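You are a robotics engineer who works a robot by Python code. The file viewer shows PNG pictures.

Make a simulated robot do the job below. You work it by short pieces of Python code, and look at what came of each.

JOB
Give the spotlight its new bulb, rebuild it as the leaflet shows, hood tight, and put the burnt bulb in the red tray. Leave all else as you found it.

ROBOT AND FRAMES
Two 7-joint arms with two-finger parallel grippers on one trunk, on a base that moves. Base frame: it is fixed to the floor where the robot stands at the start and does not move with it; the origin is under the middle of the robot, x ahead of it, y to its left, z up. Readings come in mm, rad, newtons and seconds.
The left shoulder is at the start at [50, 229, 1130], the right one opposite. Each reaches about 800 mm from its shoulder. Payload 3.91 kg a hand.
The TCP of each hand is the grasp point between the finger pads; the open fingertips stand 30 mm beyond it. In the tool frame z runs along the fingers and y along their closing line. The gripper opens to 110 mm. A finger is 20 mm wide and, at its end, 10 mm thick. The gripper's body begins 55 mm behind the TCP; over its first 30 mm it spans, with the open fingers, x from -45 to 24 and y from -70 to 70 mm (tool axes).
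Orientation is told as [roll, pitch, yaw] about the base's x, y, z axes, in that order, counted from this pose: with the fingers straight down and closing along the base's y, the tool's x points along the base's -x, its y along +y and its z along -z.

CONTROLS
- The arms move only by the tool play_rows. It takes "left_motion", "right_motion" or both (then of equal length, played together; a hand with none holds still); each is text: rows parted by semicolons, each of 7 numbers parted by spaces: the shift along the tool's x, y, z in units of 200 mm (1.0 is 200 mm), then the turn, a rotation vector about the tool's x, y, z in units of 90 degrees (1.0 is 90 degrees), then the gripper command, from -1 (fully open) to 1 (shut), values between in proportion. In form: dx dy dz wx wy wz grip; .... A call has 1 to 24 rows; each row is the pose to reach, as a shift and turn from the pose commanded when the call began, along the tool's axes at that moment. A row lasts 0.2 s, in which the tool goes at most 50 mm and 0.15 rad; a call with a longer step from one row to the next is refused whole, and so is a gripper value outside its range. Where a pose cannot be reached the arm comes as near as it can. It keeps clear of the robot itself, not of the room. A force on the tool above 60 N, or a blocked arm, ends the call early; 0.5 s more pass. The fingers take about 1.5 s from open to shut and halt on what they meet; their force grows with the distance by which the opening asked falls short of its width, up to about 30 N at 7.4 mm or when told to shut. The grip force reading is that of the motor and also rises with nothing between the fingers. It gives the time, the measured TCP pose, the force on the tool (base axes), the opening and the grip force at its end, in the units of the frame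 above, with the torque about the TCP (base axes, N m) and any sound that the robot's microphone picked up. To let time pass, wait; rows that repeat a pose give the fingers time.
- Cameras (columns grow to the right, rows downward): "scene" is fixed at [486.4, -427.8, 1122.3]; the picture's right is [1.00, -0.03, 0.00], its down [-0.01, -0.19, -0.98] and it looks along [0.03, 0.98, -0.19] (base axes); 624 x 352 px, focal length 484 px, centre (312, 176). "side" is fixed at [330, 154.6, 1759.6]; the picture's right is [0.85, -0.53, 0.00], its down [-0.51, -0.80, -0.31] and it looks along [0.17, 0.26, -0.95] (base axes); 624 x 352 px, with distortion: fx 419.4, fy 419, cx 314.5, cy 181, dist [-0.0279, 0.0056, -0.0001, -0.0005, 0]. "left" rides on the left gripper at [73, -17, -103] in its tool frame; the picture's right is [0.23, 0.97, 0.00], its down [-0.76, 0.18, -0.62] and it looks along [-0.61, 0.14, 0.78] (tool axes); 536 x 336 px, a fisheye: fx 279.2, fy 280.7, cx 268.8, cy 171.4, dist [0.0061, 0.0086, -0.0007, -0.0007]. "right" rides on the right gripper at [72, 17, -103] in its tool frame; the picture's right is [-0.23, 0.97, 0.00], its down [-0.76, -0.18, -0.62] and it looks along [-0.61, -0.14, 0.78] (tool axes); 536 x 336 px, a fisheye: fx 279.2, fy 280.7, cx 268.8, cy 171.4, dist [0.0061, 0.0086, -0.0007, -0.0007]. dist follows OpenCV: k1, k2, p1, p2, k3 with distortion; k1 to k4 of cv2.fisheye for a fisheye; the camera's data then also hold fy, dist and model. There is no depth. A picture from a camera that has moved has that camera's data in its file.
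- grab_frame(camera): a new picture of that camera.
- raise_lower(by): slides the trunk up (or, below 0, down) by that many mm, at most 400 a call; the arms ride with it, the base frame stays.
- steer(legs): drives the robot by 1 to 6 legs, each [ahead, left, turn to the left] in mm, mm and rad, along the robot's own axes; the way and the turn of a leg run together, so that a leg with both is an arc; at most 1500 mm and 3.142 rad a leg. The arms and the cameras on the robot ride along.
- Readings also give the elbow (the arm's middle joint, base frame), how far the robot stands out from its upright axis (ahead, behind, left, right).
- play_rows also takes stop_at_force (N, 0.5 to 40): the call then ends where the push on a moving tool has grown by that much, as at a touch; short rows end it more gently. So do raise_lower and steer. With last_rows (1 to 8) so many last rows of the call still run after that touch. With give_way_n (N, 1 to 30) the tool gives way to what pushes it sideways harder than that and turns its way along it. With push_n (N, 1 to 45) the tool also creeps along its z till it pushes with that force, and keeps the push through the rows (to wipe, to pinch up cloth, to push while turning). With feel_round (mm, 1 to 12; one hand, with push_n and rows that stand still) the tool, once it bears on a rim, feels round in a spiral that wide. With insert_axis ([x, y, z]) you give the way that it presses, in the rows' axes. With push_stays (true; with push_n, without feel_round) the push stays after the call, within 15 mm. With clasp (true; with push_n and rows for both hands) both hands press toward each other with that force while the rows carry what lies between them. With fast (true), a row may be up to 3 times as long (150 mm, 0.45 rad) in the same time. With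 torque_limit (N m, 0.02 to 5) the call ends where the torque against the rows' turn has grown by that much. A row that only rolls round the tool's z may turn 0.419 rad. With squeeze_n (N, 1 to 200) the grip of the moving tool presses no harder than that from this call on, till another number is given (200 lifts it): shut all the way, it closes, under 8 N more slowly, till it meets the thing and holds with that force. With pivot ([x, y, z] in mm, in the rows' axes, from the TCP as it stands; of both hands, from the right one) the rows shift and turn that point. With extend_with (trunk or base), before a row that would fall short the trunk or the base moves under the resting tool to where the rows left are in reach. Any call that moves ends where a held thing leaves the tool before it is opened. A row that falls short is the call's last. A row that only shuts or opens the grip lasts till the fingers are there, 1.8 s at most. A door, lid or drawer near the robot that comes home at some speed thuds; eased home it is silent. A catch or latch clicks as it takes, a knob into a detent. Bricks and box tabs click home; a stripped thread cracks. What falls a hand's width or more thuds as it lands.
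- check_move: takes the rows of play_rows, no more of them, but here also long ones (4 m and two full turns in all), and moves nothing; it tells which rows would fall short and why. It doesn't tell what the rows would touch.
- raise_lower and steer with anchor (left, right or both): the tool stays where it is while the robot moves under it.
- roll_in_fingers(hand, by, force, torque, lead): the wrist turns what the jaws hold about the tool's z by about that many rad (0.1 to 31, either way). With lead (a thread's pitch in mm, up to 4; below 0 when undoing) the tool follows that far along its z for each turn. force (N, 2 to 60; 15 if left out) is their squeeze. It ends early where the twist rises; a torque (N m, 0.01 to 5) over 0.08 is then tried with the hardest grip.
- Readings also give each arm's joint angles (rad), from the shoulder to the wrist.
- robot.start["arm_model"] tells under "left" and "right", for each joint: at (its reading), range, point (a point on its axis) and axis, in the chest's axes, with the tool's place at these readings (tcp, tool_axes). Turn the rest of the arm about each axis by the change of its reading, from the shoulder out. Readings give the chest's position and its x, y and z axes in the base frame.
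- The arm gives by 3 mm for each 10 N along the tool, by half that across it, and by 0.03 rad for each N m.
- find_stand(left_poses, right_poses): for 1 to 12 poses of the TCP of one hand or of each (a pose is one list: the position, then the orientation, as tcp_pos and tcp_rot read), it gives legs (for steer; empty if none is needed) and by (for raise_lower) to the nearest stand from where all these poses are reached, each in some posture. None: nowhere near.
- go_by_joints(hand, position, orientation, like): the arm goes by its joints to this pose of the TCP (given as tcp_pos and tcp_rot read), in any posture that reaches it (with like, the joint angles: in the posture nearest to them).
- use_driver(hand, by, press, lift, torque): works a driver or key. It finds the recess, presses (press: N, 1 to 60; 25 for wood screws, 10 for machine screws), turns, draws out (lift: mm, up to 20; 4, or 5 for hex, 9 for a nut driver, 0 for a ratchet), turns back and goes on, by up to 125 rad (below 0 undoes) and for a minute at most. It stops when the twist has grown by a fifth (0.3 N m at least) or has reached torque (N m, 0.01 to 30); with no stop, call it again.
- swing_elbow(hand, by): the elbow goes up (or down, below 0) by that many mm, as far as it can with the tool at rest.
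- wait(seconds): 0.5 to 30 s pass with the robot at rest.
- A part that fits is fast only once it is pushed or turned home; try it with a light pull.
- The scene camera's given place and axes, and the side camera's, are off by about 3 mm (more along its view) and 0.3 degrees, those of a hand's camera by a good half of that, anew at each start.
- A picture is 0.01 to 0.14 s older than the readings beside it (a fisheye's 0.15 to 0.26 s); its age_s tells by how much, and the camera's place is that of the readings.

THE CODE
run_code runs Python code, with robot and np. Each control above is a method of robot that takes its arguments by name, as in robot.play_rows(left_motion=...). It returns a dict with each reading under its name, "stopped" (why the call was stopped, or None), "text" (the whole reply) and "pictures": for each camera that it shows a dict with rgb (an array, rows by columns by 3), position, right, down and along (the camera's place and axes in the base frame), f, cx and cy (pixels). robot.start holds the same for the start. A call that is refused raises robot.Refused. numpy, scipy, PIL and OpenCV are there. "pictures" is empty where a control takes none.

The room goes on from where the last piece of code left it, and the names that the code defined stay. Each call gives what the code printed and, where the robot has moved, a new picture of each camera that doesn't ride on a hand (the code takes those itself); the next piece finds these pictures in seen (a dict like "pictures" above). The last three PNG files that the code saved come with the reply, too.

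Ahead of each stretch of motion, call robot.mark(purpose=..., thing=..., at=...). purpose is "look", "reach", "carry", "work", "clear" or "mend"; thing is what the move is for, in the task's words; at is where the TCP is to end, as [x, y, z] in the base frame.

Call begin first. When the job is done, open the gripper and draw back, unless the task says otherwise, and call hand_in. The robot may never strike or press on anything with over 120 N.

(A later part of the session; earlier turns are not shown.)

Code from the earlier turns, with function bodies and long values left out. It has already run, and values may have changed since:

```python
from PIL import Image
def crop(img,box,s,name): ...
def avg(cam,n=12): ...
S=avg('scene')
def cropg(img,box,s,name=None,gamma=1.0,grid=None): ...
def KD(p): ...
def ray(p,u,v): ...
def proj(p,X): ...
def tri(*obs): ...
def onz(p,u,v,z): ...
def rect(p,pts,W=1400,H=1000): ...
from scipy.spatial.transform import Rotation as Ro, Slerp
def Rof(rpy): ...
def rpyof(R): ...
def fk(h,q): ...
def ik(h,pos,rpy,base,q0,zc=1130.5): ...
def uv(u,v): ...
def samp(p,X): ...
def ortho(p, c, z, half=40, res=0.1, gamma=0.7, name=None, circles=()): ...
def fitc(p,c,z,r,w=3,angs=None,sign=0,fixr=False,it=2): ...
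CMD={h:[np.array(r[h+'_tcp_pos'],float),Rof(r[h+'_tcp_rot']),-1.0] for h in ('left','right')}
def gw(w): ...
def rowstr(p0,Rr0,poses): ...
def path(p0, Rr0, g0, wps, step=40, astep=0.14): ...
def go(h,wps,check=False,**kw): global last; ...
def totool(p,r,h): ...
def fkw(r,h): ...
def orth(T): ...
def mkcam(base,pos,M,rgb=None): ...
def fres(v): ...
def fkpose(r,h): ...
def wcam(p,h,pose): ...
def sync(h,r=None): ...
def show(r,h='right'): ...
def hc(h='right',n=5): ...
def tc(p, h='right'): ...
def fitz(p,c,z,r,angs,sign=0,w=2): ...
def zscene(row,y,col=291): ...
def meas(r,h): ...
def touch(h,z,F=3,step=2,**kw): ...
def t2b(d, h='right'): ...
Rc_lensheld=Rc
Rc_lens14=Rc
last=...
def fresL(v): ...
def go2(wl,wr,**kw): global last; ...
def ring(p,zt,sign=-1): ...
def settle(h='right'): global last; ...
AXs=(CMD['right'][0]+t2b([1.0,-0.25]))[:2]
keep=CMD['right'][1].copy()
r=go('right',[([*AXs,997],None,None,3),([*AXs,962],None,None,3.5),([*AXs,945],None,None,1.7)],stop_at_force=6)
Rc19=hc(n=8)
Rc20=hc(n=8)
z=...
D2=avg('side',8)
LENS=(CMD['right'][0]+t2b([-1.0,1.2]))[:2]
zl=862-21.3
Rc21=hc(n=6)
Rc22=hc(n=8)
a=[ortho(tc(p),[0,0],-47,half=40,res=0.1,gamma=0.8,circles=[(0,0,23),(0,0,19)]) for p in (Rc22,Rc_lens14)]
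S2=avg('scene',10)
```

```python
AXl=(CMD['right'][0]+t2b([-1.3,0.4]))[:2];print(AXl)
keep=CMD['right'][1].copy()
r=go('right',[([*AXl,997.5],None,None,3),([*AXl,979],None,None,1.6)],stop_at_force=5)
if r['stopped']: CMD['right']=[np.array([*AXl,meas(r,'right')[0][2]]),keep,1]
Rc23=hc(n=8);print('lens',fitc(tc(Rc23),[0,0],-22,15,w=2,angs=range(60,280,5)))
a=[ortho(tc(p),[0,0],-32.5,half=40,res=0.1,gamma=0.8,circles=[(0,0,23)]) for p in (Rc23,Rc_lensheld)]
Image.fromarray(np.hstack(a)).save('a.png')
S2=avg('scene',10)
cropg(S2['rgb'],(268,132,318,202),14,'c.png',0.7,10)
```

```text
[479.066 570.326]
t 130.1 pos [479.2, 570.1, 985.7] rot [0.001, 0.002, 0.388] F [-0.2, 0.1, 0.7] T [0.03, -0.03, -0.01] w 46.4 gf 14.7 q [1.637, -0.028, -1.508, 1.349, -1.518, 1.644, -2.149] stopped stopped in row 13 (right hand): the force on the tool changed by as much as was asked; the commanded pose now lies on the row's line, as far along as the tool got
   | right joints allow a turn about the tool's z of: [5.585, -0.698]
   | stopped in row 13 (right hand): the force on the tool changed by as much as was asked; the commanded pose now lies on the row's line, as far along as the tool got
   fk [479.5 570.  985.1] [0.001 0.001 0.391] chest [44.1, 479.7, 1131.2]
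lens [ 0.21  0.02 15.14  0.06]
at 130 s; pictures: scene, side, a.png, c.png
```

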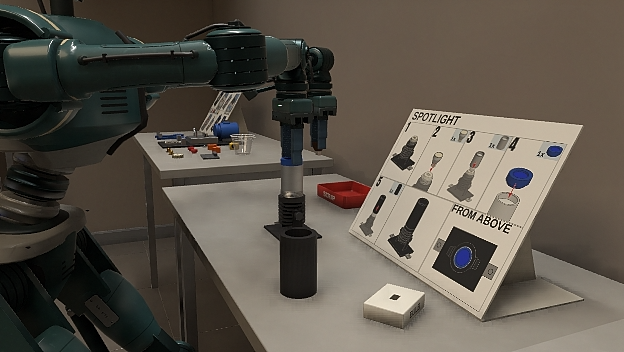

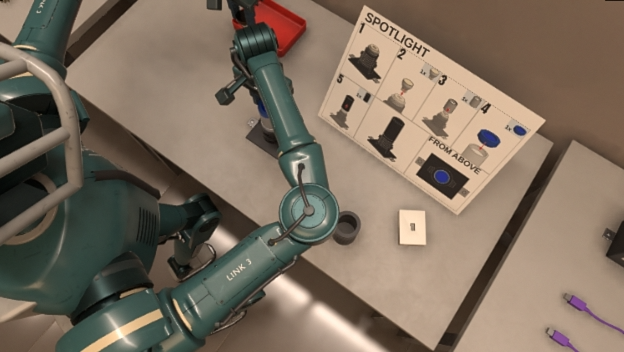

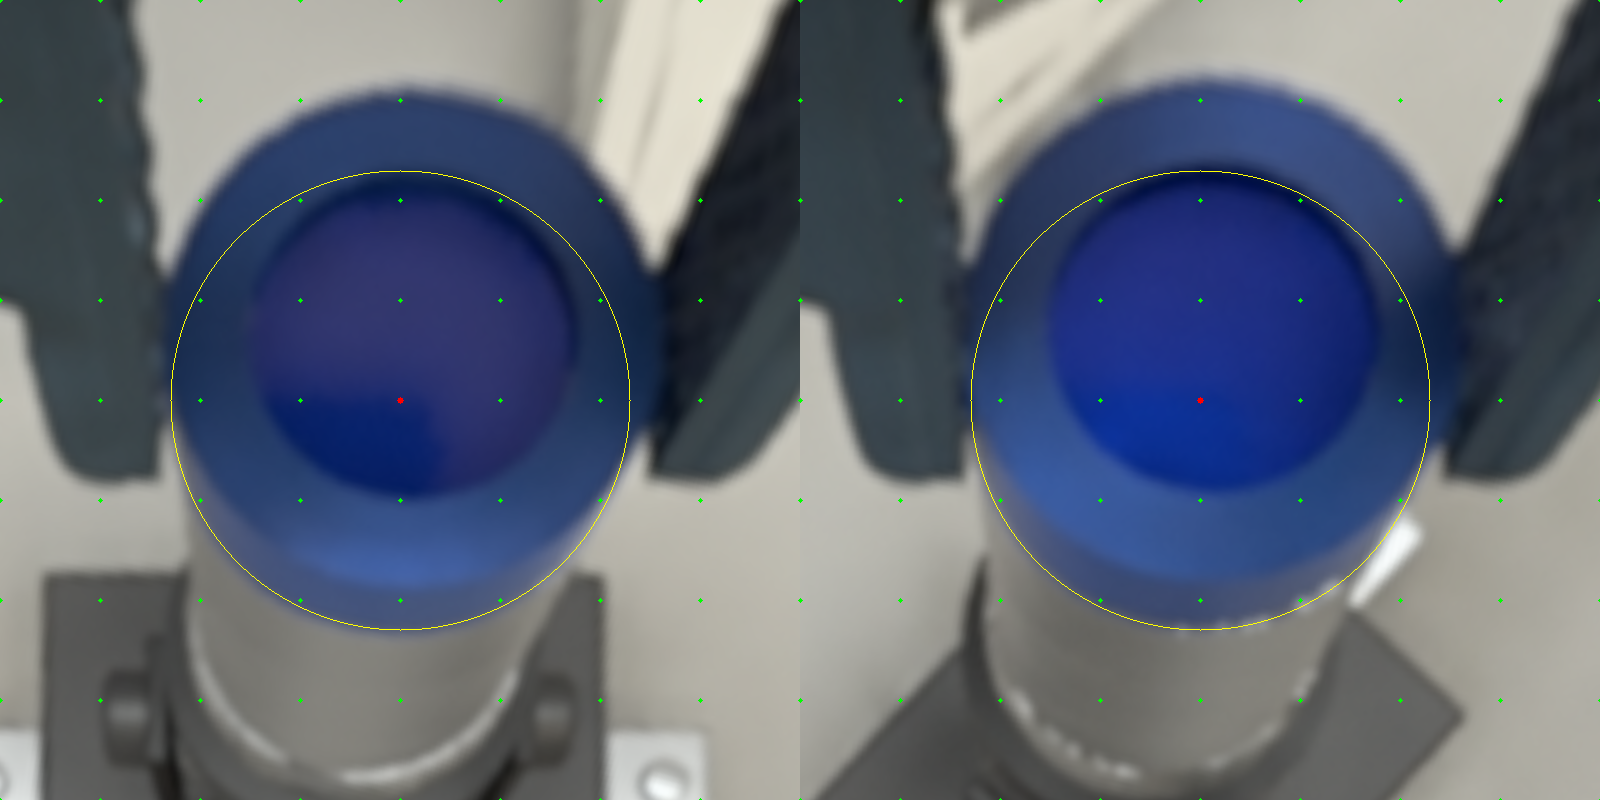

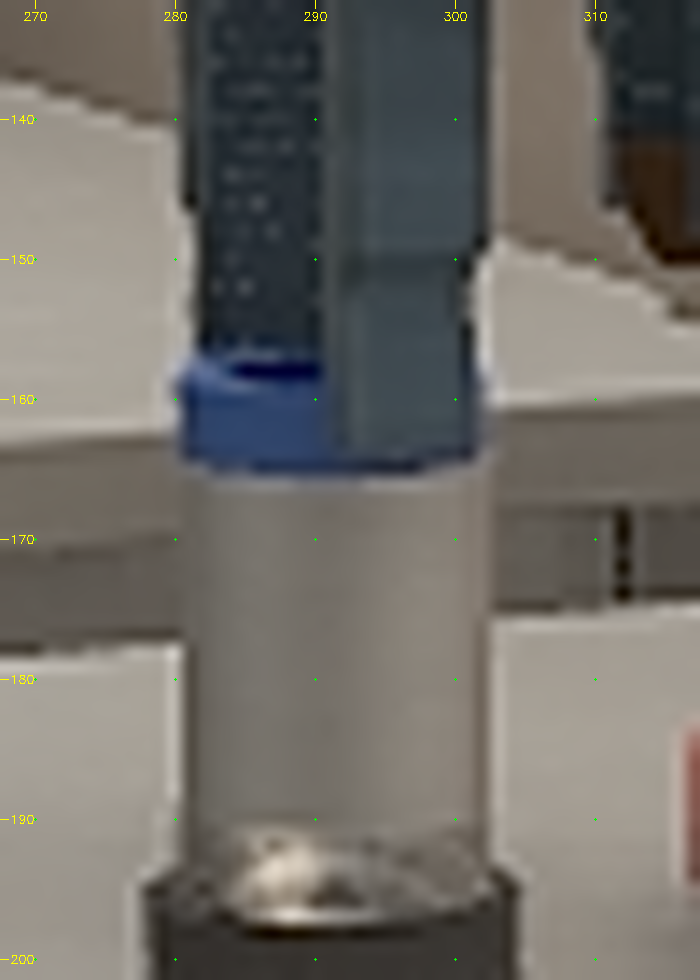

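```python
z=CMD['right'][0][2]
robot.mark(purpose="clear",thing="lens",at=[*AXl,1010])
HOOD=np.array([491.3,275.8])
go('right',[([*AXl,z],None,gw(76)),([*AXl,1008],None,None,23)])
robot.mark(purpose="reach",thing="hood",at=[*HOOD,880])
go('right',[([480,550,1014],None,None),([483,470,1008],None,None,42),([489,325,965],None,None,40),([*HOOD,945],None,None,28),([*HOOD,935],None,None,10)])
settle()
Rc24=hc(n=8)
print(fitz(tc(Rc24),[0,0],-39,28.35,range(-100,80,5),sign=1,w=3),fitc(tc(Rc24),[0,0],-39,28.35,w=3,angs=range(-100,80,5),sign=1))
ortho(tc(Rc24),[0,0],-39,half=45,res=0.1,gamma=0.7,circles=[(0,0,28.35)],name='b.png')
D2=avg('side',8)
cropg(D2['rgb'],(235,80,320,170),11,'c.png',0.7,10)
```

```text
t 131.4 pos [480.4, 570.1, 1008.2] rot [0.001, 0.002, 0.388] F [0.2, -0.1, -0.5] T [-0.04, 0.01, -0.01] w 76.1 gf 0.2 q [1.672, -0.033, -1.48, 1.33, -1.491, 1.679, -2.157] stopped None
   | right joints allow a turn about the tool's z of: [5.236, -0.698]
   fk [ 480.7  569.8 1007.4] [0.002 0.001 0.39 ] chest [44.3, 479.7, 1131.2]
t 133.8 pos [492.3, 276.6, 932.8] rot [0.001, 0.002, 0.39] F [0.3, 1.0, 0.5] T [0.01, -0.02, -0.01] w 76.1 gf 0.1 q [1.503, 0.845, -1.506, 1.852, -1.607, 1.597, -2.524] stopped None
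   | right joints allow a turn about the tool's z of: [5.411, -0.349]
   fk [493.4 275.4 933.6] [0.002 0.002 0.39 ] chest [44.4, 479.8, 1131.2]
t 134.3 pos [492.2, 276.6, 933.3] rot [0.001, 0.002, 0.388] F [0.8, 0.1, -1.4] T [-0.02, 0.03, 0.0] w 76.1 gf 0.1 q [1.504, 0.845, -1.506, 1.854, -1.607, 1.599, -2.522] stopped None
   | left_mean force: [-0.12, 0.13, -0.43]
   | right_mean force: [-0.24, 0.21, -0.2]
   fk [492.9 275.4 934. ] [0.001 0.003 0.39 ] chest [44.2, 479.7, 1131.2]
(array([ -1.04,   0.26, -39.15]), np.float64(0.04)) [-1.11  0.28 28.31  0.04]
at 134 s; pictures: scene, side, b.png, c.png
```

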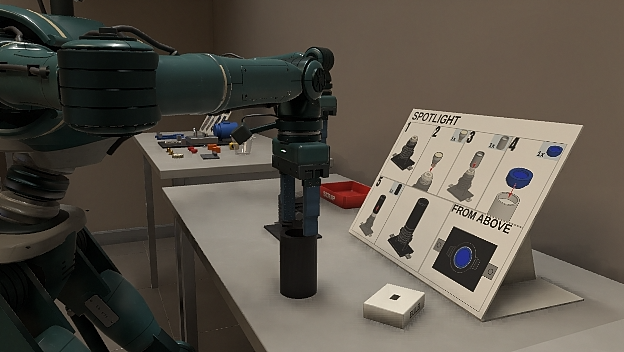

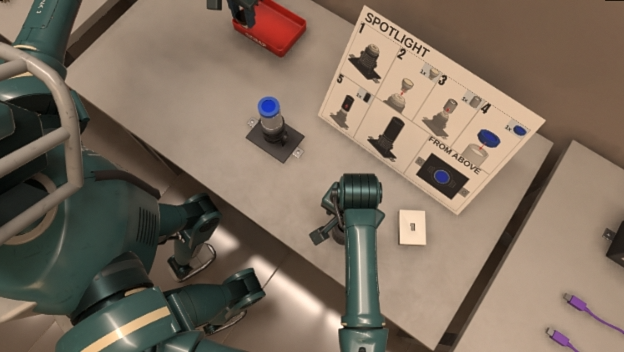

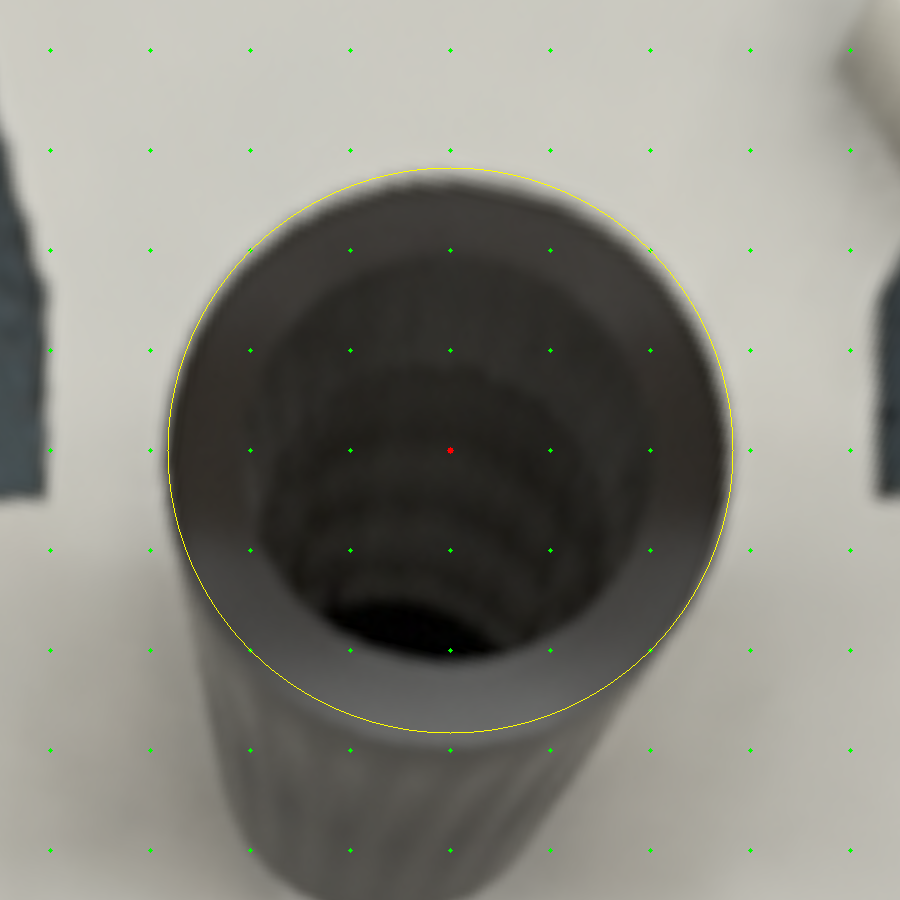

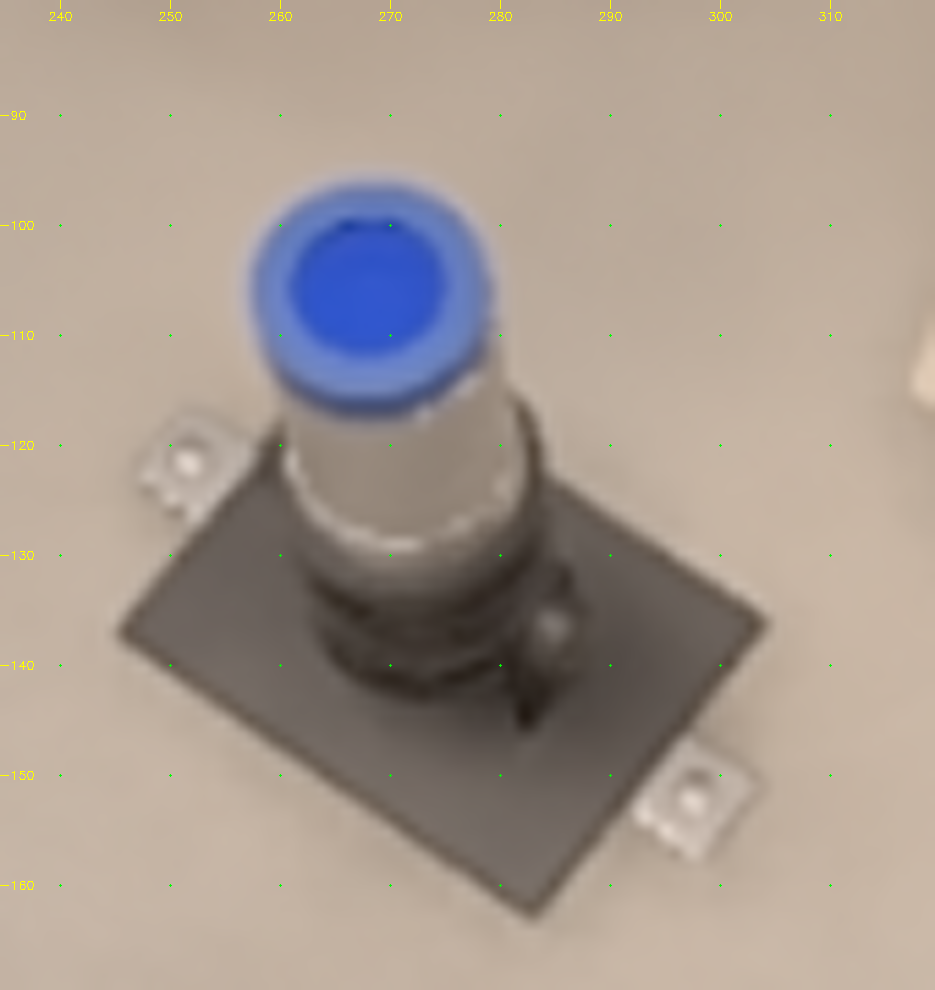

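```python
HOOD=(CMD['right'][0]+t2b([-0.9,0.3]))[:2]
zh=935-54.5
go('right',[([*HOOD,zh],None,gw(70),19),([*HOOD,zh],None,1)],squeeze_n=200)
Rc25=hc(n=6);print(fitz(tc(Rc25),[0,0],15,20.45,range(50,290,5)))
robot.mark(purpose="carry",thing="hood",at=[479.6,570.4,974])
AXh=np.array([479.8,570.4])
go('right',[([*HOOD,905],None,None,25),([488,320,975],None,None,42),([484,440,1052],None,None,48),([481,510,1068],None,None,36),([480,555,1066],None,None,23),([*AXh,1060],None,None),([*AXh,1052],None,None,4)])
settle()
Rc26=hc(n=8);print(fitz(tc(Rc26),[0,0],15,20.45,range(50,290,5)))
zt=meas(last,'right')[0][2]
print('hood bottom',fitc(tc(Rc26),[0,0],-80,28.5,w=2.5,angs=range(125,225,3),fixr=True),'before',fitc(tc(Rc25),[0,0],-80,28.5,w=2.5,angs=range(125,225,3),fixr=True))
a=[ortho(tc(Rc26),[0,0],-80,half=50,res=0.125,gamma=0.6,circles=[(0,0,28.5)]),ortho(tc(Rc26),[0,0],804.5-zt,half=80,res=0.2)]
Image.fromarray(np.hstack(a)).save('b.png')
S2=avg('scene',10)
cropg(S2['rgb'],(268,100,318,202),11,'c.png',0.7,10)
g=S2['rgb'].mean(2)
for row in (120,135,150,152): print(row,g[row,274:281].round(),g[row,301:308].round())
print('start',S['rgb'].mean(2)[152,274:281].round(),S['rgb'].mean(2)[152,301:308].round())
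```

```text
t 136.3 pos [491.8, 277.8, 879.5] rot [0.0, 0.003, 0.392] F [0.4, 0.6, 0.0] T [0.01, 0.0, -0.02] w 56.9 gf 30.0 q [1.417, 0.833, -1.576, 1.834, -1.7, 1.484, -2.522] stopped None
   | right joints allow a turn about the tool's z of: [5.585, -0.349]
   fk [492.6 277.2 877.1] [0.001 0.002 0.39 ] chest [43.6, 479.8, 1133.3]
(array([-1.39,  0.2 , 16.2 ]), np.float64(0.1))
t 139.2 pos [479.9, 571.7, 1051.6] rot [0.0, 0.003, 0.39] F [-0.6, -0.2, -2.1] T [-0.01, 0.01, 0.02] w 56.9 gf 30.1 q [1.749, -0.047, -1.442, 1.285, -1.429, 1.737, -2.173] stopped None
   | right joints allow a turn about the tool's z of: [5.585, -0.698]
   fk [ 480.6  569.7 1049.2] [-0.     0.004  0.39 ] chest [46.0, 479.8, 1131.6]
t 139.7 pos [479.9, 571.7, 1051.8] rot [0.0, 0.003, 0.392] F [0.7, 0.2, -1.0] T [0.02, 0.0, -0.02] w 56.9 gf 29.6 q [1.749, -0.047, -1.442, 1.285, -1.429, 1.737, -2.173] stopped None
   | left_mean force: [-0.57, -0.37, -0.4]
   | right_mean force: [-0.72, 0.07, -1.06]
   fk [ 480.6  569.7 1049.2] [-0.     0.004  0.39 ] chest [46.0, 479.8, 1131.6]
(array([-1.2 ,  0.11, 16.12]), np.float64(0.05))
hood bottom [-0.29 -0.26 28.5   0.06] before [-0.27 -0.21 28.5   0.04]
120 [69. 69. 73. 65. 16. 14. 20.] [39. 37. 38. 14. 52. 94. 84.]
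135 [65. 66. 68. 71. 16. 20. 18.] [21. 22. 22. 20. 55. 91. 84.]
150 [131. 131. 135. 140.  11.  17.  20.] [ 26.  25.  25.  21.  78. 144. 117.]
152 [135. 135. 135. 168.  12.  17.  20.] [ 26.  26.  25.  19.  70. 143. 126.]
start [137. 135. 139. 146.   9.  13.  13.] [ 22.  21.  22.  18.  93. 138. 127.]
at 140 s; pictures: scene, side, b.png, c.png
```

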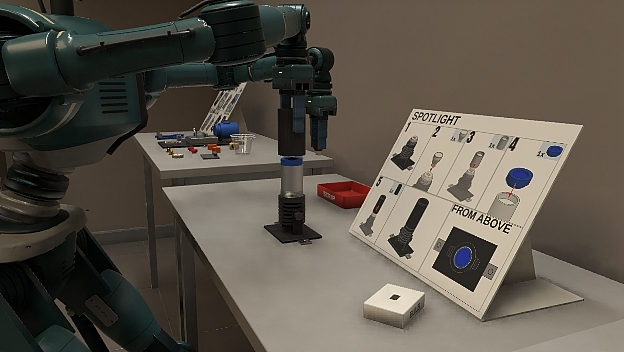

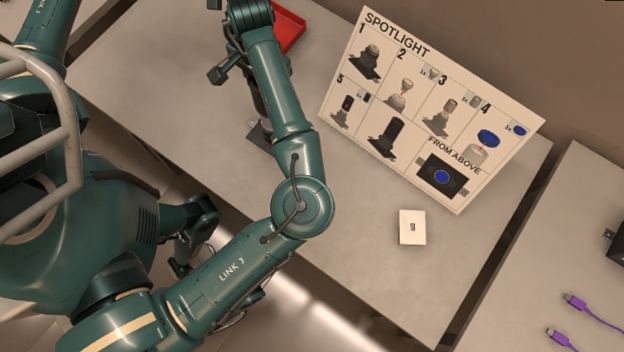

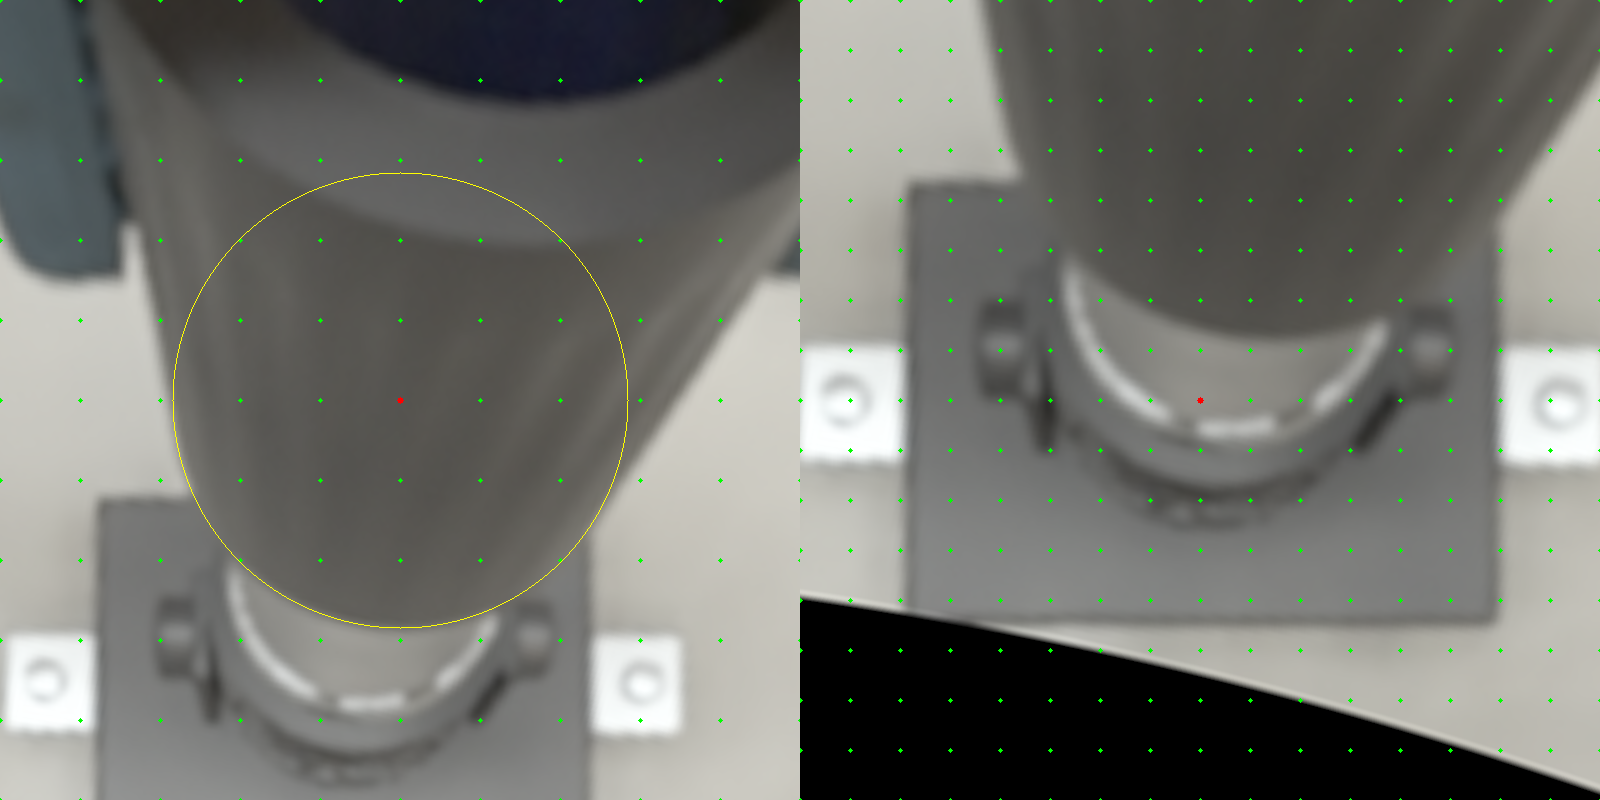

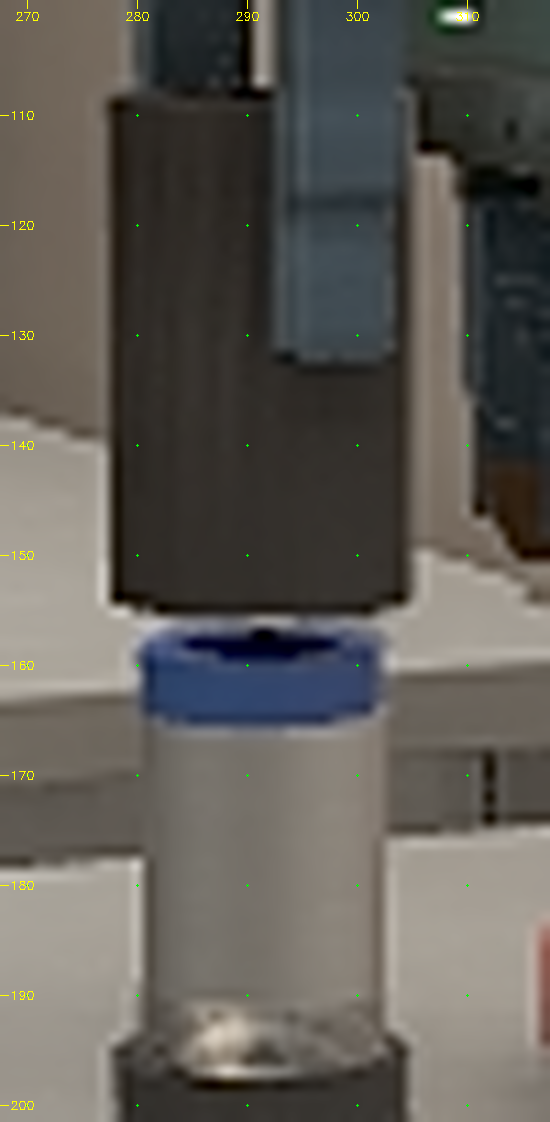

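```python
AXh=(CMD['right'][0]+t2b([-0.2,-0.4]))[:2];print(AXh)
keep=CMD['right'][1].copy()
r=go('right',[([*AXh,1037],None,None,3),([*AXh,981],None,None,4.7),([*AXh,967],None,None,2.01)],stop_at_force=5)
if r['stopped']: CMD['right']=[np.array([*AXh,meas(r,'right')[0][2]]),keep,1]
Rc27=hc(n=8);print(fitz(tc(Rc27),[0,0],15,20.45,range(50,290,5)))
print('hood bottom',fitc(tc(Rc27),[0,0],-80,28.5,w=2.5,angs=range(125,225,3),fixr=True))
zt=meas(last,'right')[0][2]
a=[ortho(tc(Rc27),[0,0],16,half=40,res=0.1,gamma=0.5),ortho(tc(Rc27),[0,0],804.5-zt,half=80,res=0.2)]
Image.fromarray(np.hstack(a)).save('b.png')
S2=avg('scene',10)
cropg(S2['rgb'],(250,115,340,255),8,'c.png',0.55,10)
```

```text
[479.765 569.954]
Traceback (most recent call last):
  File "code45", line 4, in <module>
    r=go('right',[([*AXh,1037],None,None,3),([*AXh,981],None,None,4.7),([*AXh,967],None,None,2.01)],stop_at_force=5)
  File "code8", line 33, in go
    r=robot.play_rows(**{h+'_motion':s},**kw);last=r
Refused: the rows must be a list of 1 to 24 entries
at 140 s; pictures: none, as the robot has not moved
```

```python
r=go('right',[([*AXh,1037],None,None,3.1),([*AXh,981],None,None,4.7),([*AXh,967],None,None,2.01)],stop_at_force=5)
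if r['stopped']: CMD['right']=[np.array([*AXh,meas(r,'right')[0][2]]),keep,1]
Rc27=hc(n=8);print(fitz(tc(Rc27),[0,0],15,20.45,range(50,290,5)))
print('hood bottom',fitc(tc(Rc27),[0,0],-80,28.5,w=2.5,angs=range(125,225,3),fixr=True))
zt=meas(last,'right')[0][2]
a=[ortho(tc(Rc27),[0,0],16,half=40,res=0.1,gamma=0.5),ortho(tc(Rc27),[0,0],804.5-zt,half=80,res=0.2)]
Image.fromarray(np.hstack(a)).save('b.png')
S2=avg('scene',10)
cropg(S2['rgb'],(250,115,340,255),8,'c.png',0.55,10)
```

```text
t 145.0 pos [480.3, 571.5, 972.6] rot [0.002, 0.003, 0.392] F [0.3, 0.2, 0.0] T [0.06, 0.0, -0.02] w 56.9 gf 30.3 q [1.623, -0.026, -1.536, 1.349, -1.525, 1.614, -2.15] stopped stopped in row 24 (right hand): the force on the tool changed by as much as was asked; the commanded pose now lies on the row's line, as far along as the tool got
   | right joints allow a turn about the tool's z of: [5.061, -0.698]
   | stopped in row 24 (right hand): the force on the tool changed by as much as was asked; the commanded pose now lies on the row's line, as far along as the tool got
   fk [481.1 569.7 971.2] [0.002 0.001 0.388] chest [45.9, 479.8, 1131.6]
(array([-1.36,  0.27, 16.24]), np.float64(0.06))
hood bottom [-1.18  1.84 28.5   0.47]
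at 145 s; pictures: scene, side, b.png, c.png
```

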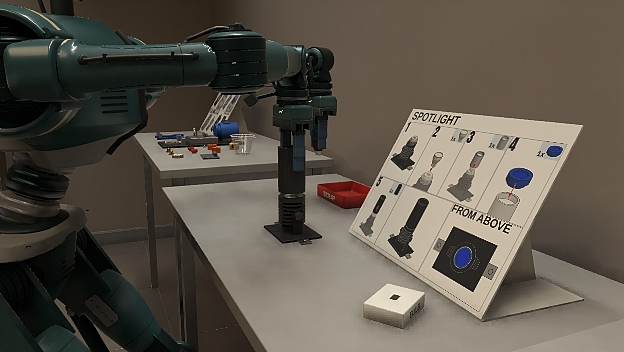

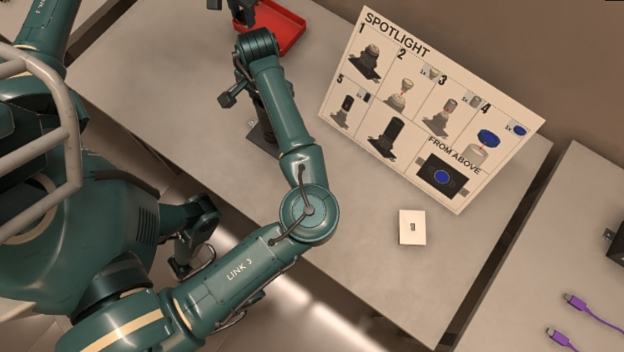

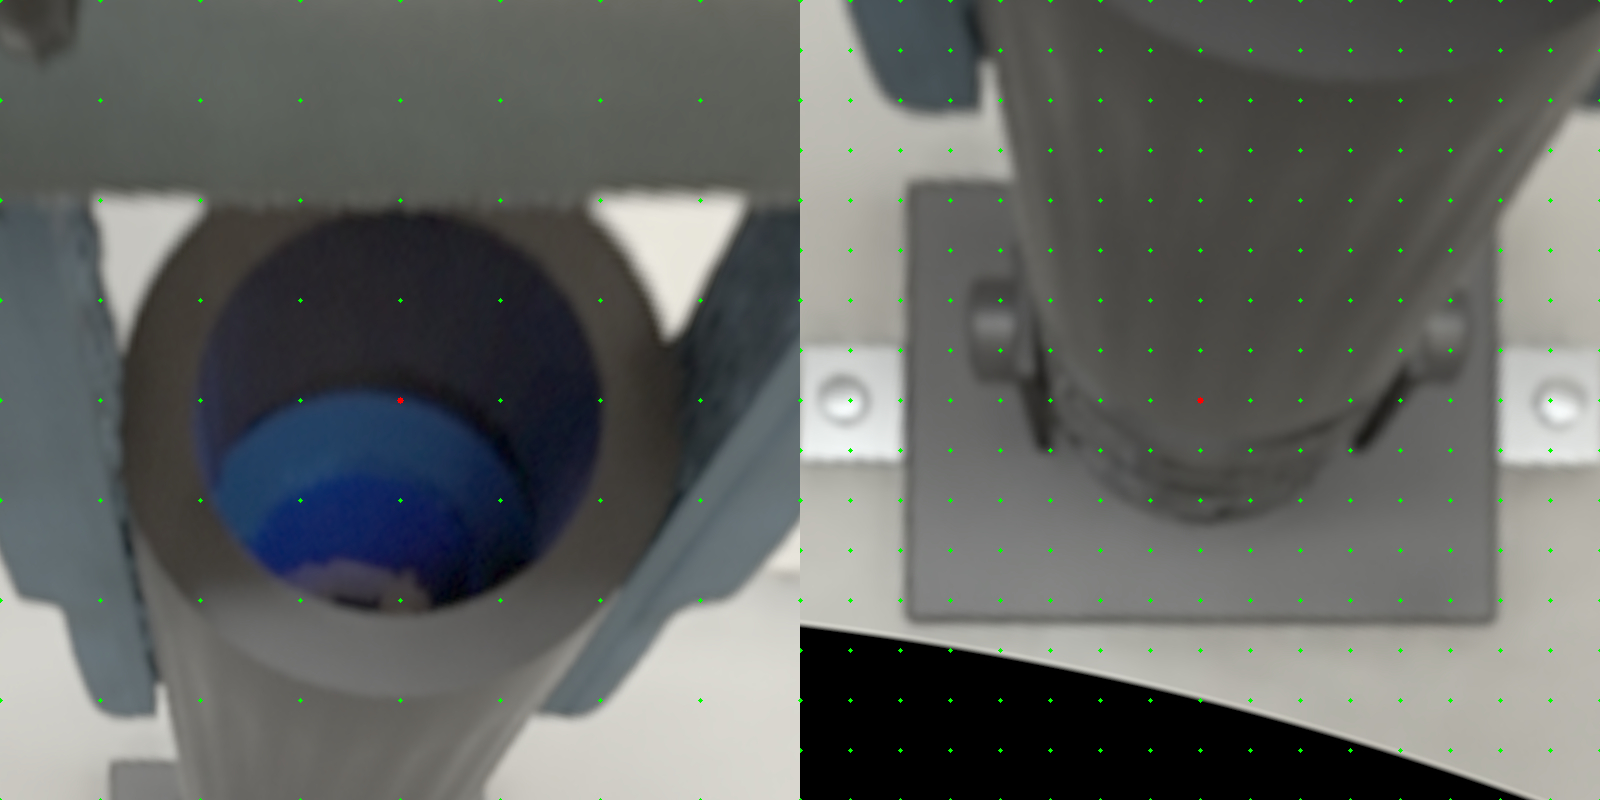

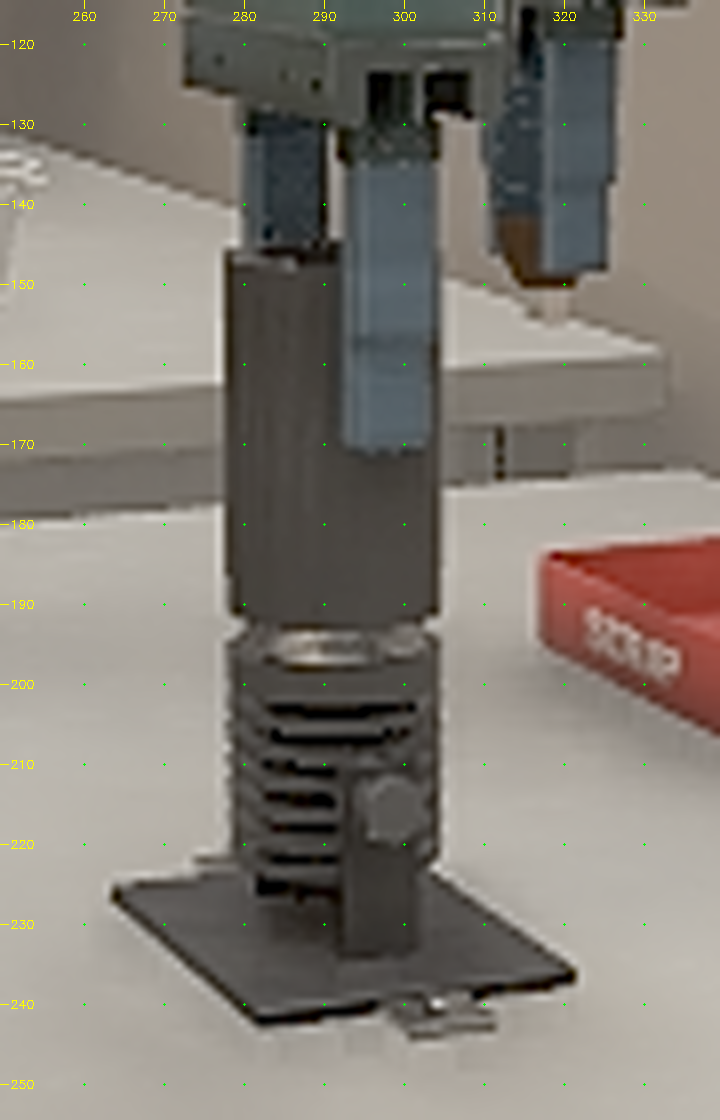

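```python
def yawposes(p_of,y0,y1,g,da=0.41):
    n=int(np.ceil(abs(y1-y0)/da));return [(p_of(y0+(y1-y0)*i/n),y0+(y1-y0)*i/n,g) for i in range(1,n+1)]
def rollrows(p0,y0,poses):
    Rr=Rof([0,0,y0]);out=[]
    for p,y,g in poses:
        d=Rr.T@(np.array(p)-p0)/200;out.append(' '.join('%.5f'%v for v in [*d,0,0,-(y-y0)/(np.pi/2),g]))
    return '; '.join(out)
p0=CMD['right'][0].copy();Y0=0.386
axis=p0+t2b([-0.7,-0.2])
off=np.array([-0.7,-0.2,0])
pof=lambda y: axis-Ro.from_euler('z',y).as_matrix()@off
Y1=Y0-4.8
rows=rollrows(p0,Y0,yawposes(pof,Y0,Y1,1))
print(robot.check_move(right_motion=rows)['text'])
robot.mark(purpose="work",thing="hood",at=[*axis[:2],965])
r=robot.play_rows(right_motion=rows,push_n=4,torque_limit=0.35);last=r;show(r)
Rc=hc(n=6);f=fitz(tc(Rc),[0,0],15,20.45,range(50,290,5));print(f,'top',meas(r,'right')[0][2]+f[0][2])
S2=avg('scene',10)
cropg(S2['rgb'],(250,115,340,255),8,'c.png',0.55,10)
cropg(Rc['rgb'],(0,0,536,336),2.2,'a.png',0.6,50)
```

```text
every row is in reach
t 148.2 pos [478.6, 571.0, 970.4] rot [0.002, 0.003, 1.871] F [0.8, 4.1, 2.5] T [-0.04, 0.02, 0.01] w 56.9 gf 29.9 q [1.695, -0.028, -1.632, 1.354, -1.435, 1.536, 2.649] stopped None
   | right joints allow a turn about the tool's z of: [0.349, -5.585]
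   fk [479.7 570.1 969.3] [0.001 0.001 1.871] chest [45.9, 480.1, 1131.6]
(array([-1.28,  0.15, 16.  ]), np.float64(0.08)) top 985.8262047285707
at 148 s; pictures: scene, side, c.png, a.png
```

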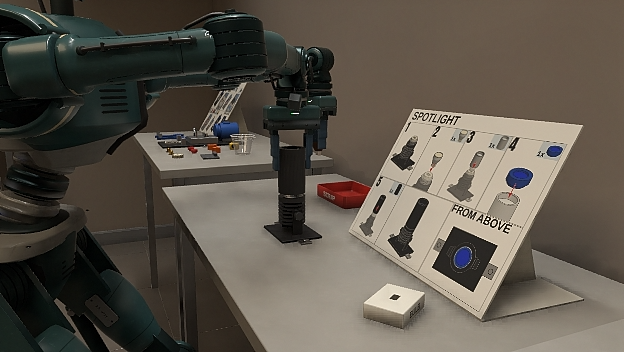

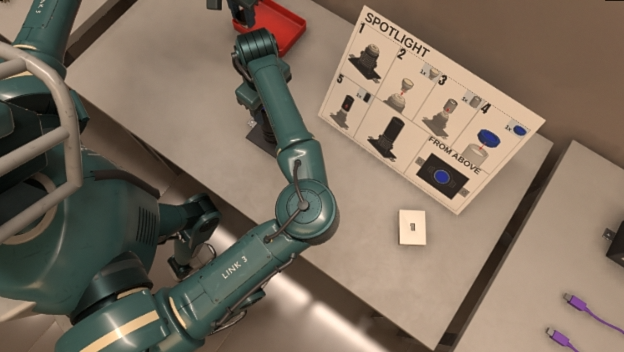

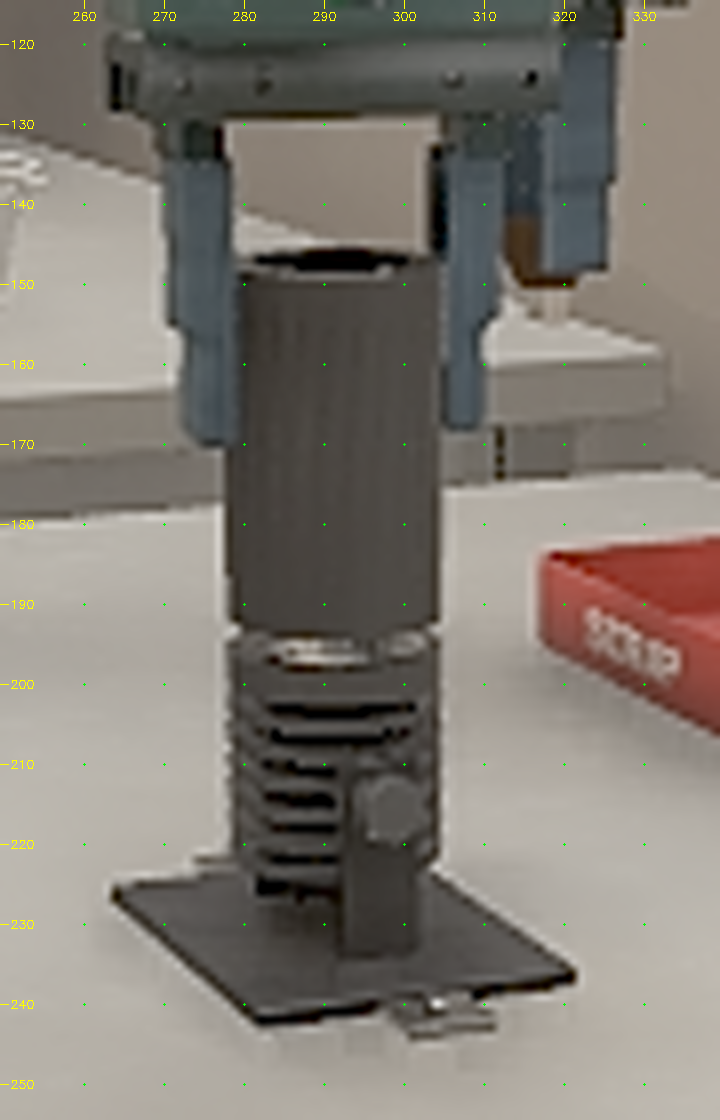

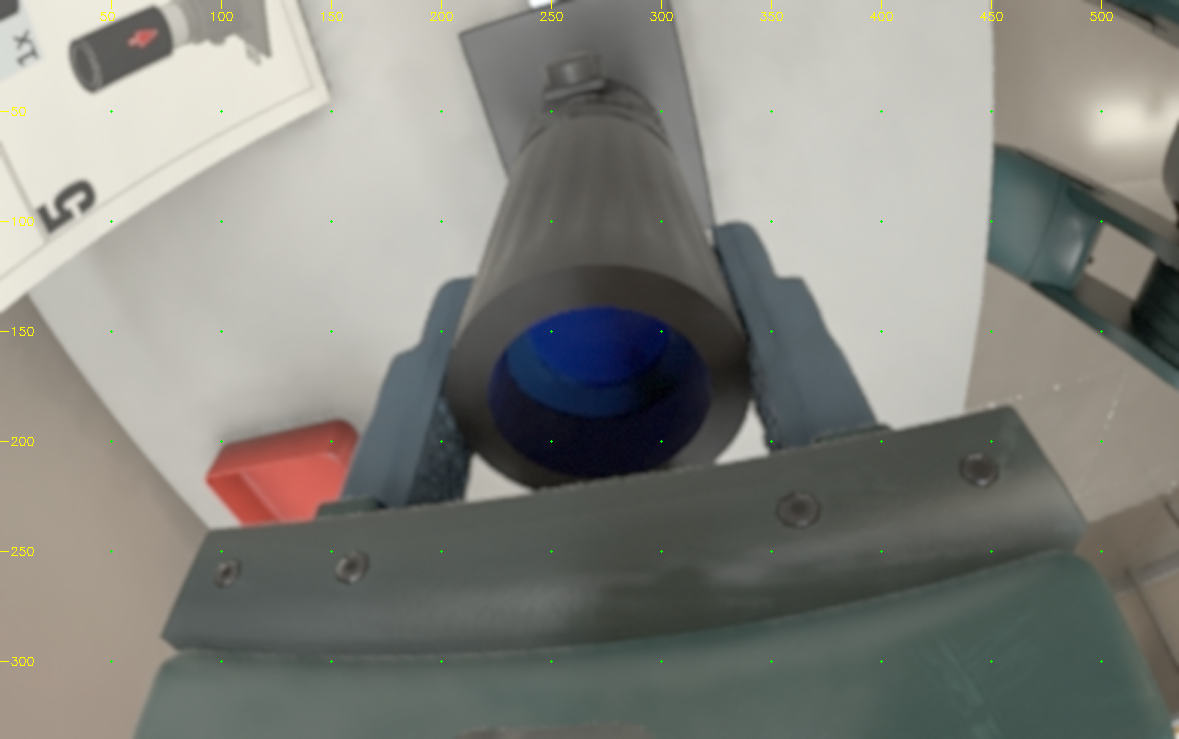

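```python
pcur=pof(Y1);ycur=Y1;pcur[2]=0
axis=np.array([axis[0]+0.1,axis[1]+0.25,0]);total=4.8
YA,YB=0.6,-4.45
for k in range(4):
    poses=[(pcur,ycur,gw(72))]+yawposes(lambda y:axis,ycur,YA,gw(72))+[(axis,YA,1)]
    r=robot.play_rows(right_motion=rollrows(pcur,ycur,poses));last=r;show(r)
    if r['stopped']:break
    pcur=axis.copy();ycur=YA
    r=robot.play_rows(right_motion=rollrows(pcur,ycur,yawposes(lambda y:axis,YA,YB,1)),push_n=3,torque_limit=0.3);last=r;show(r)
    Rc=hc(n=6);f=fitz(tc(Rc),[0,0],15,20.45,range(50,290,5));print(f,'top',meas(r,'right')[0][2]+f[0][2])
    if r['stopped']:break
    ycur=YB;total+=YA-YB
    if meas(r,'right')[0][2]+f[0][2]<982.3: break
print(total)
S2=avg('scene',10)
Image.fromarray(np.hstack([cropg(p['rgb'],(260,135,325,215),12,None,0.55,10) for p in (S2,S)])).save('c.png')
cropg(Rc['rgb'],(0,0,536,336),2.2,'a.png',0.6,50)
```

```text
t 153.6 pos [479.2, 569.4, 968.2] rot [0.002, 0.001, 0.601] F [-0.5, 0.7, -0.3] T [-0.02, 0.04, 0.0] w 57.4 gf 29.4 q [1.614, -0.024, -1.536, 1.353, -1.532, 1.611, -2.363] stopped None
   | right joints allow a turn about the tool's z of: [5.411, -0.524]
   fk [480.5 569.5 967.7] [0.004 0.001 0.603] chest [45.9, 479.8, 1131.6]
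t 157.0 pos [479.5, 570.3, 966.5] rot [0.003, 0.0, 1.833] F [-3.1, 0.5, 2.9] T [-0.01, 0.01, 0.04] w 57.4 gf 30.0 q [1.681, -0.03, -1.627, 1.349, -1.447, 1.539, 2.684] stopped None
   | right joints allow a turn about the tool's z of: [0.349, -5.585]
   fk [480.2 570.6 965.5] [0.004 0.    1.834] chest [45.5, 479.7, 1131.7]
(array([-1.12,  0.27, 17.57]), np.float64(0.11)) top 983.5748964594464
t 161.9 pos [478.8, 570.9, 966.0] rot [0.002, 0.0, 0.602] F [0.3, -0.7, -0.3] T [0.0, 0.0, -0.01] w 57.7 gf 29.5 q [1.609, -0.024, -1.541, 1.356, -1.538, 1.606, -2.36] stopped None
   | right joints allow a turn about the tool's z of: [5.411, -0.524]
   fk [480.2 569.6 964.2] [0.002 0.    0.603] chest [45.9, 479.8, 1131.6]
t 165.3 pos [478.9, 569.2, 961.9] rot [0.001, 0.0, 1.835] F [0.0, 0.0, 3.0] T [0.03, -0.01, 0.04] w 57.7 gf 30.0 q [1.669, -0.026, -1.621, 1.356, -1.464, 1.541, 2.688] stopped None
   | right joints allow a turn about the tool's z of: [0.349, -5.585]
   fk [480.2 569.7 962.6] [-0.     0.001  1.834] chest [45.8, 479.8, 1131.7]
(array([-0.85,  0.22, 18.4 ]), np.float64(0.1)) top 980.6563705015285
14.899999999999999
at 165 s; pictures: scene, side, c.png, a.png
```

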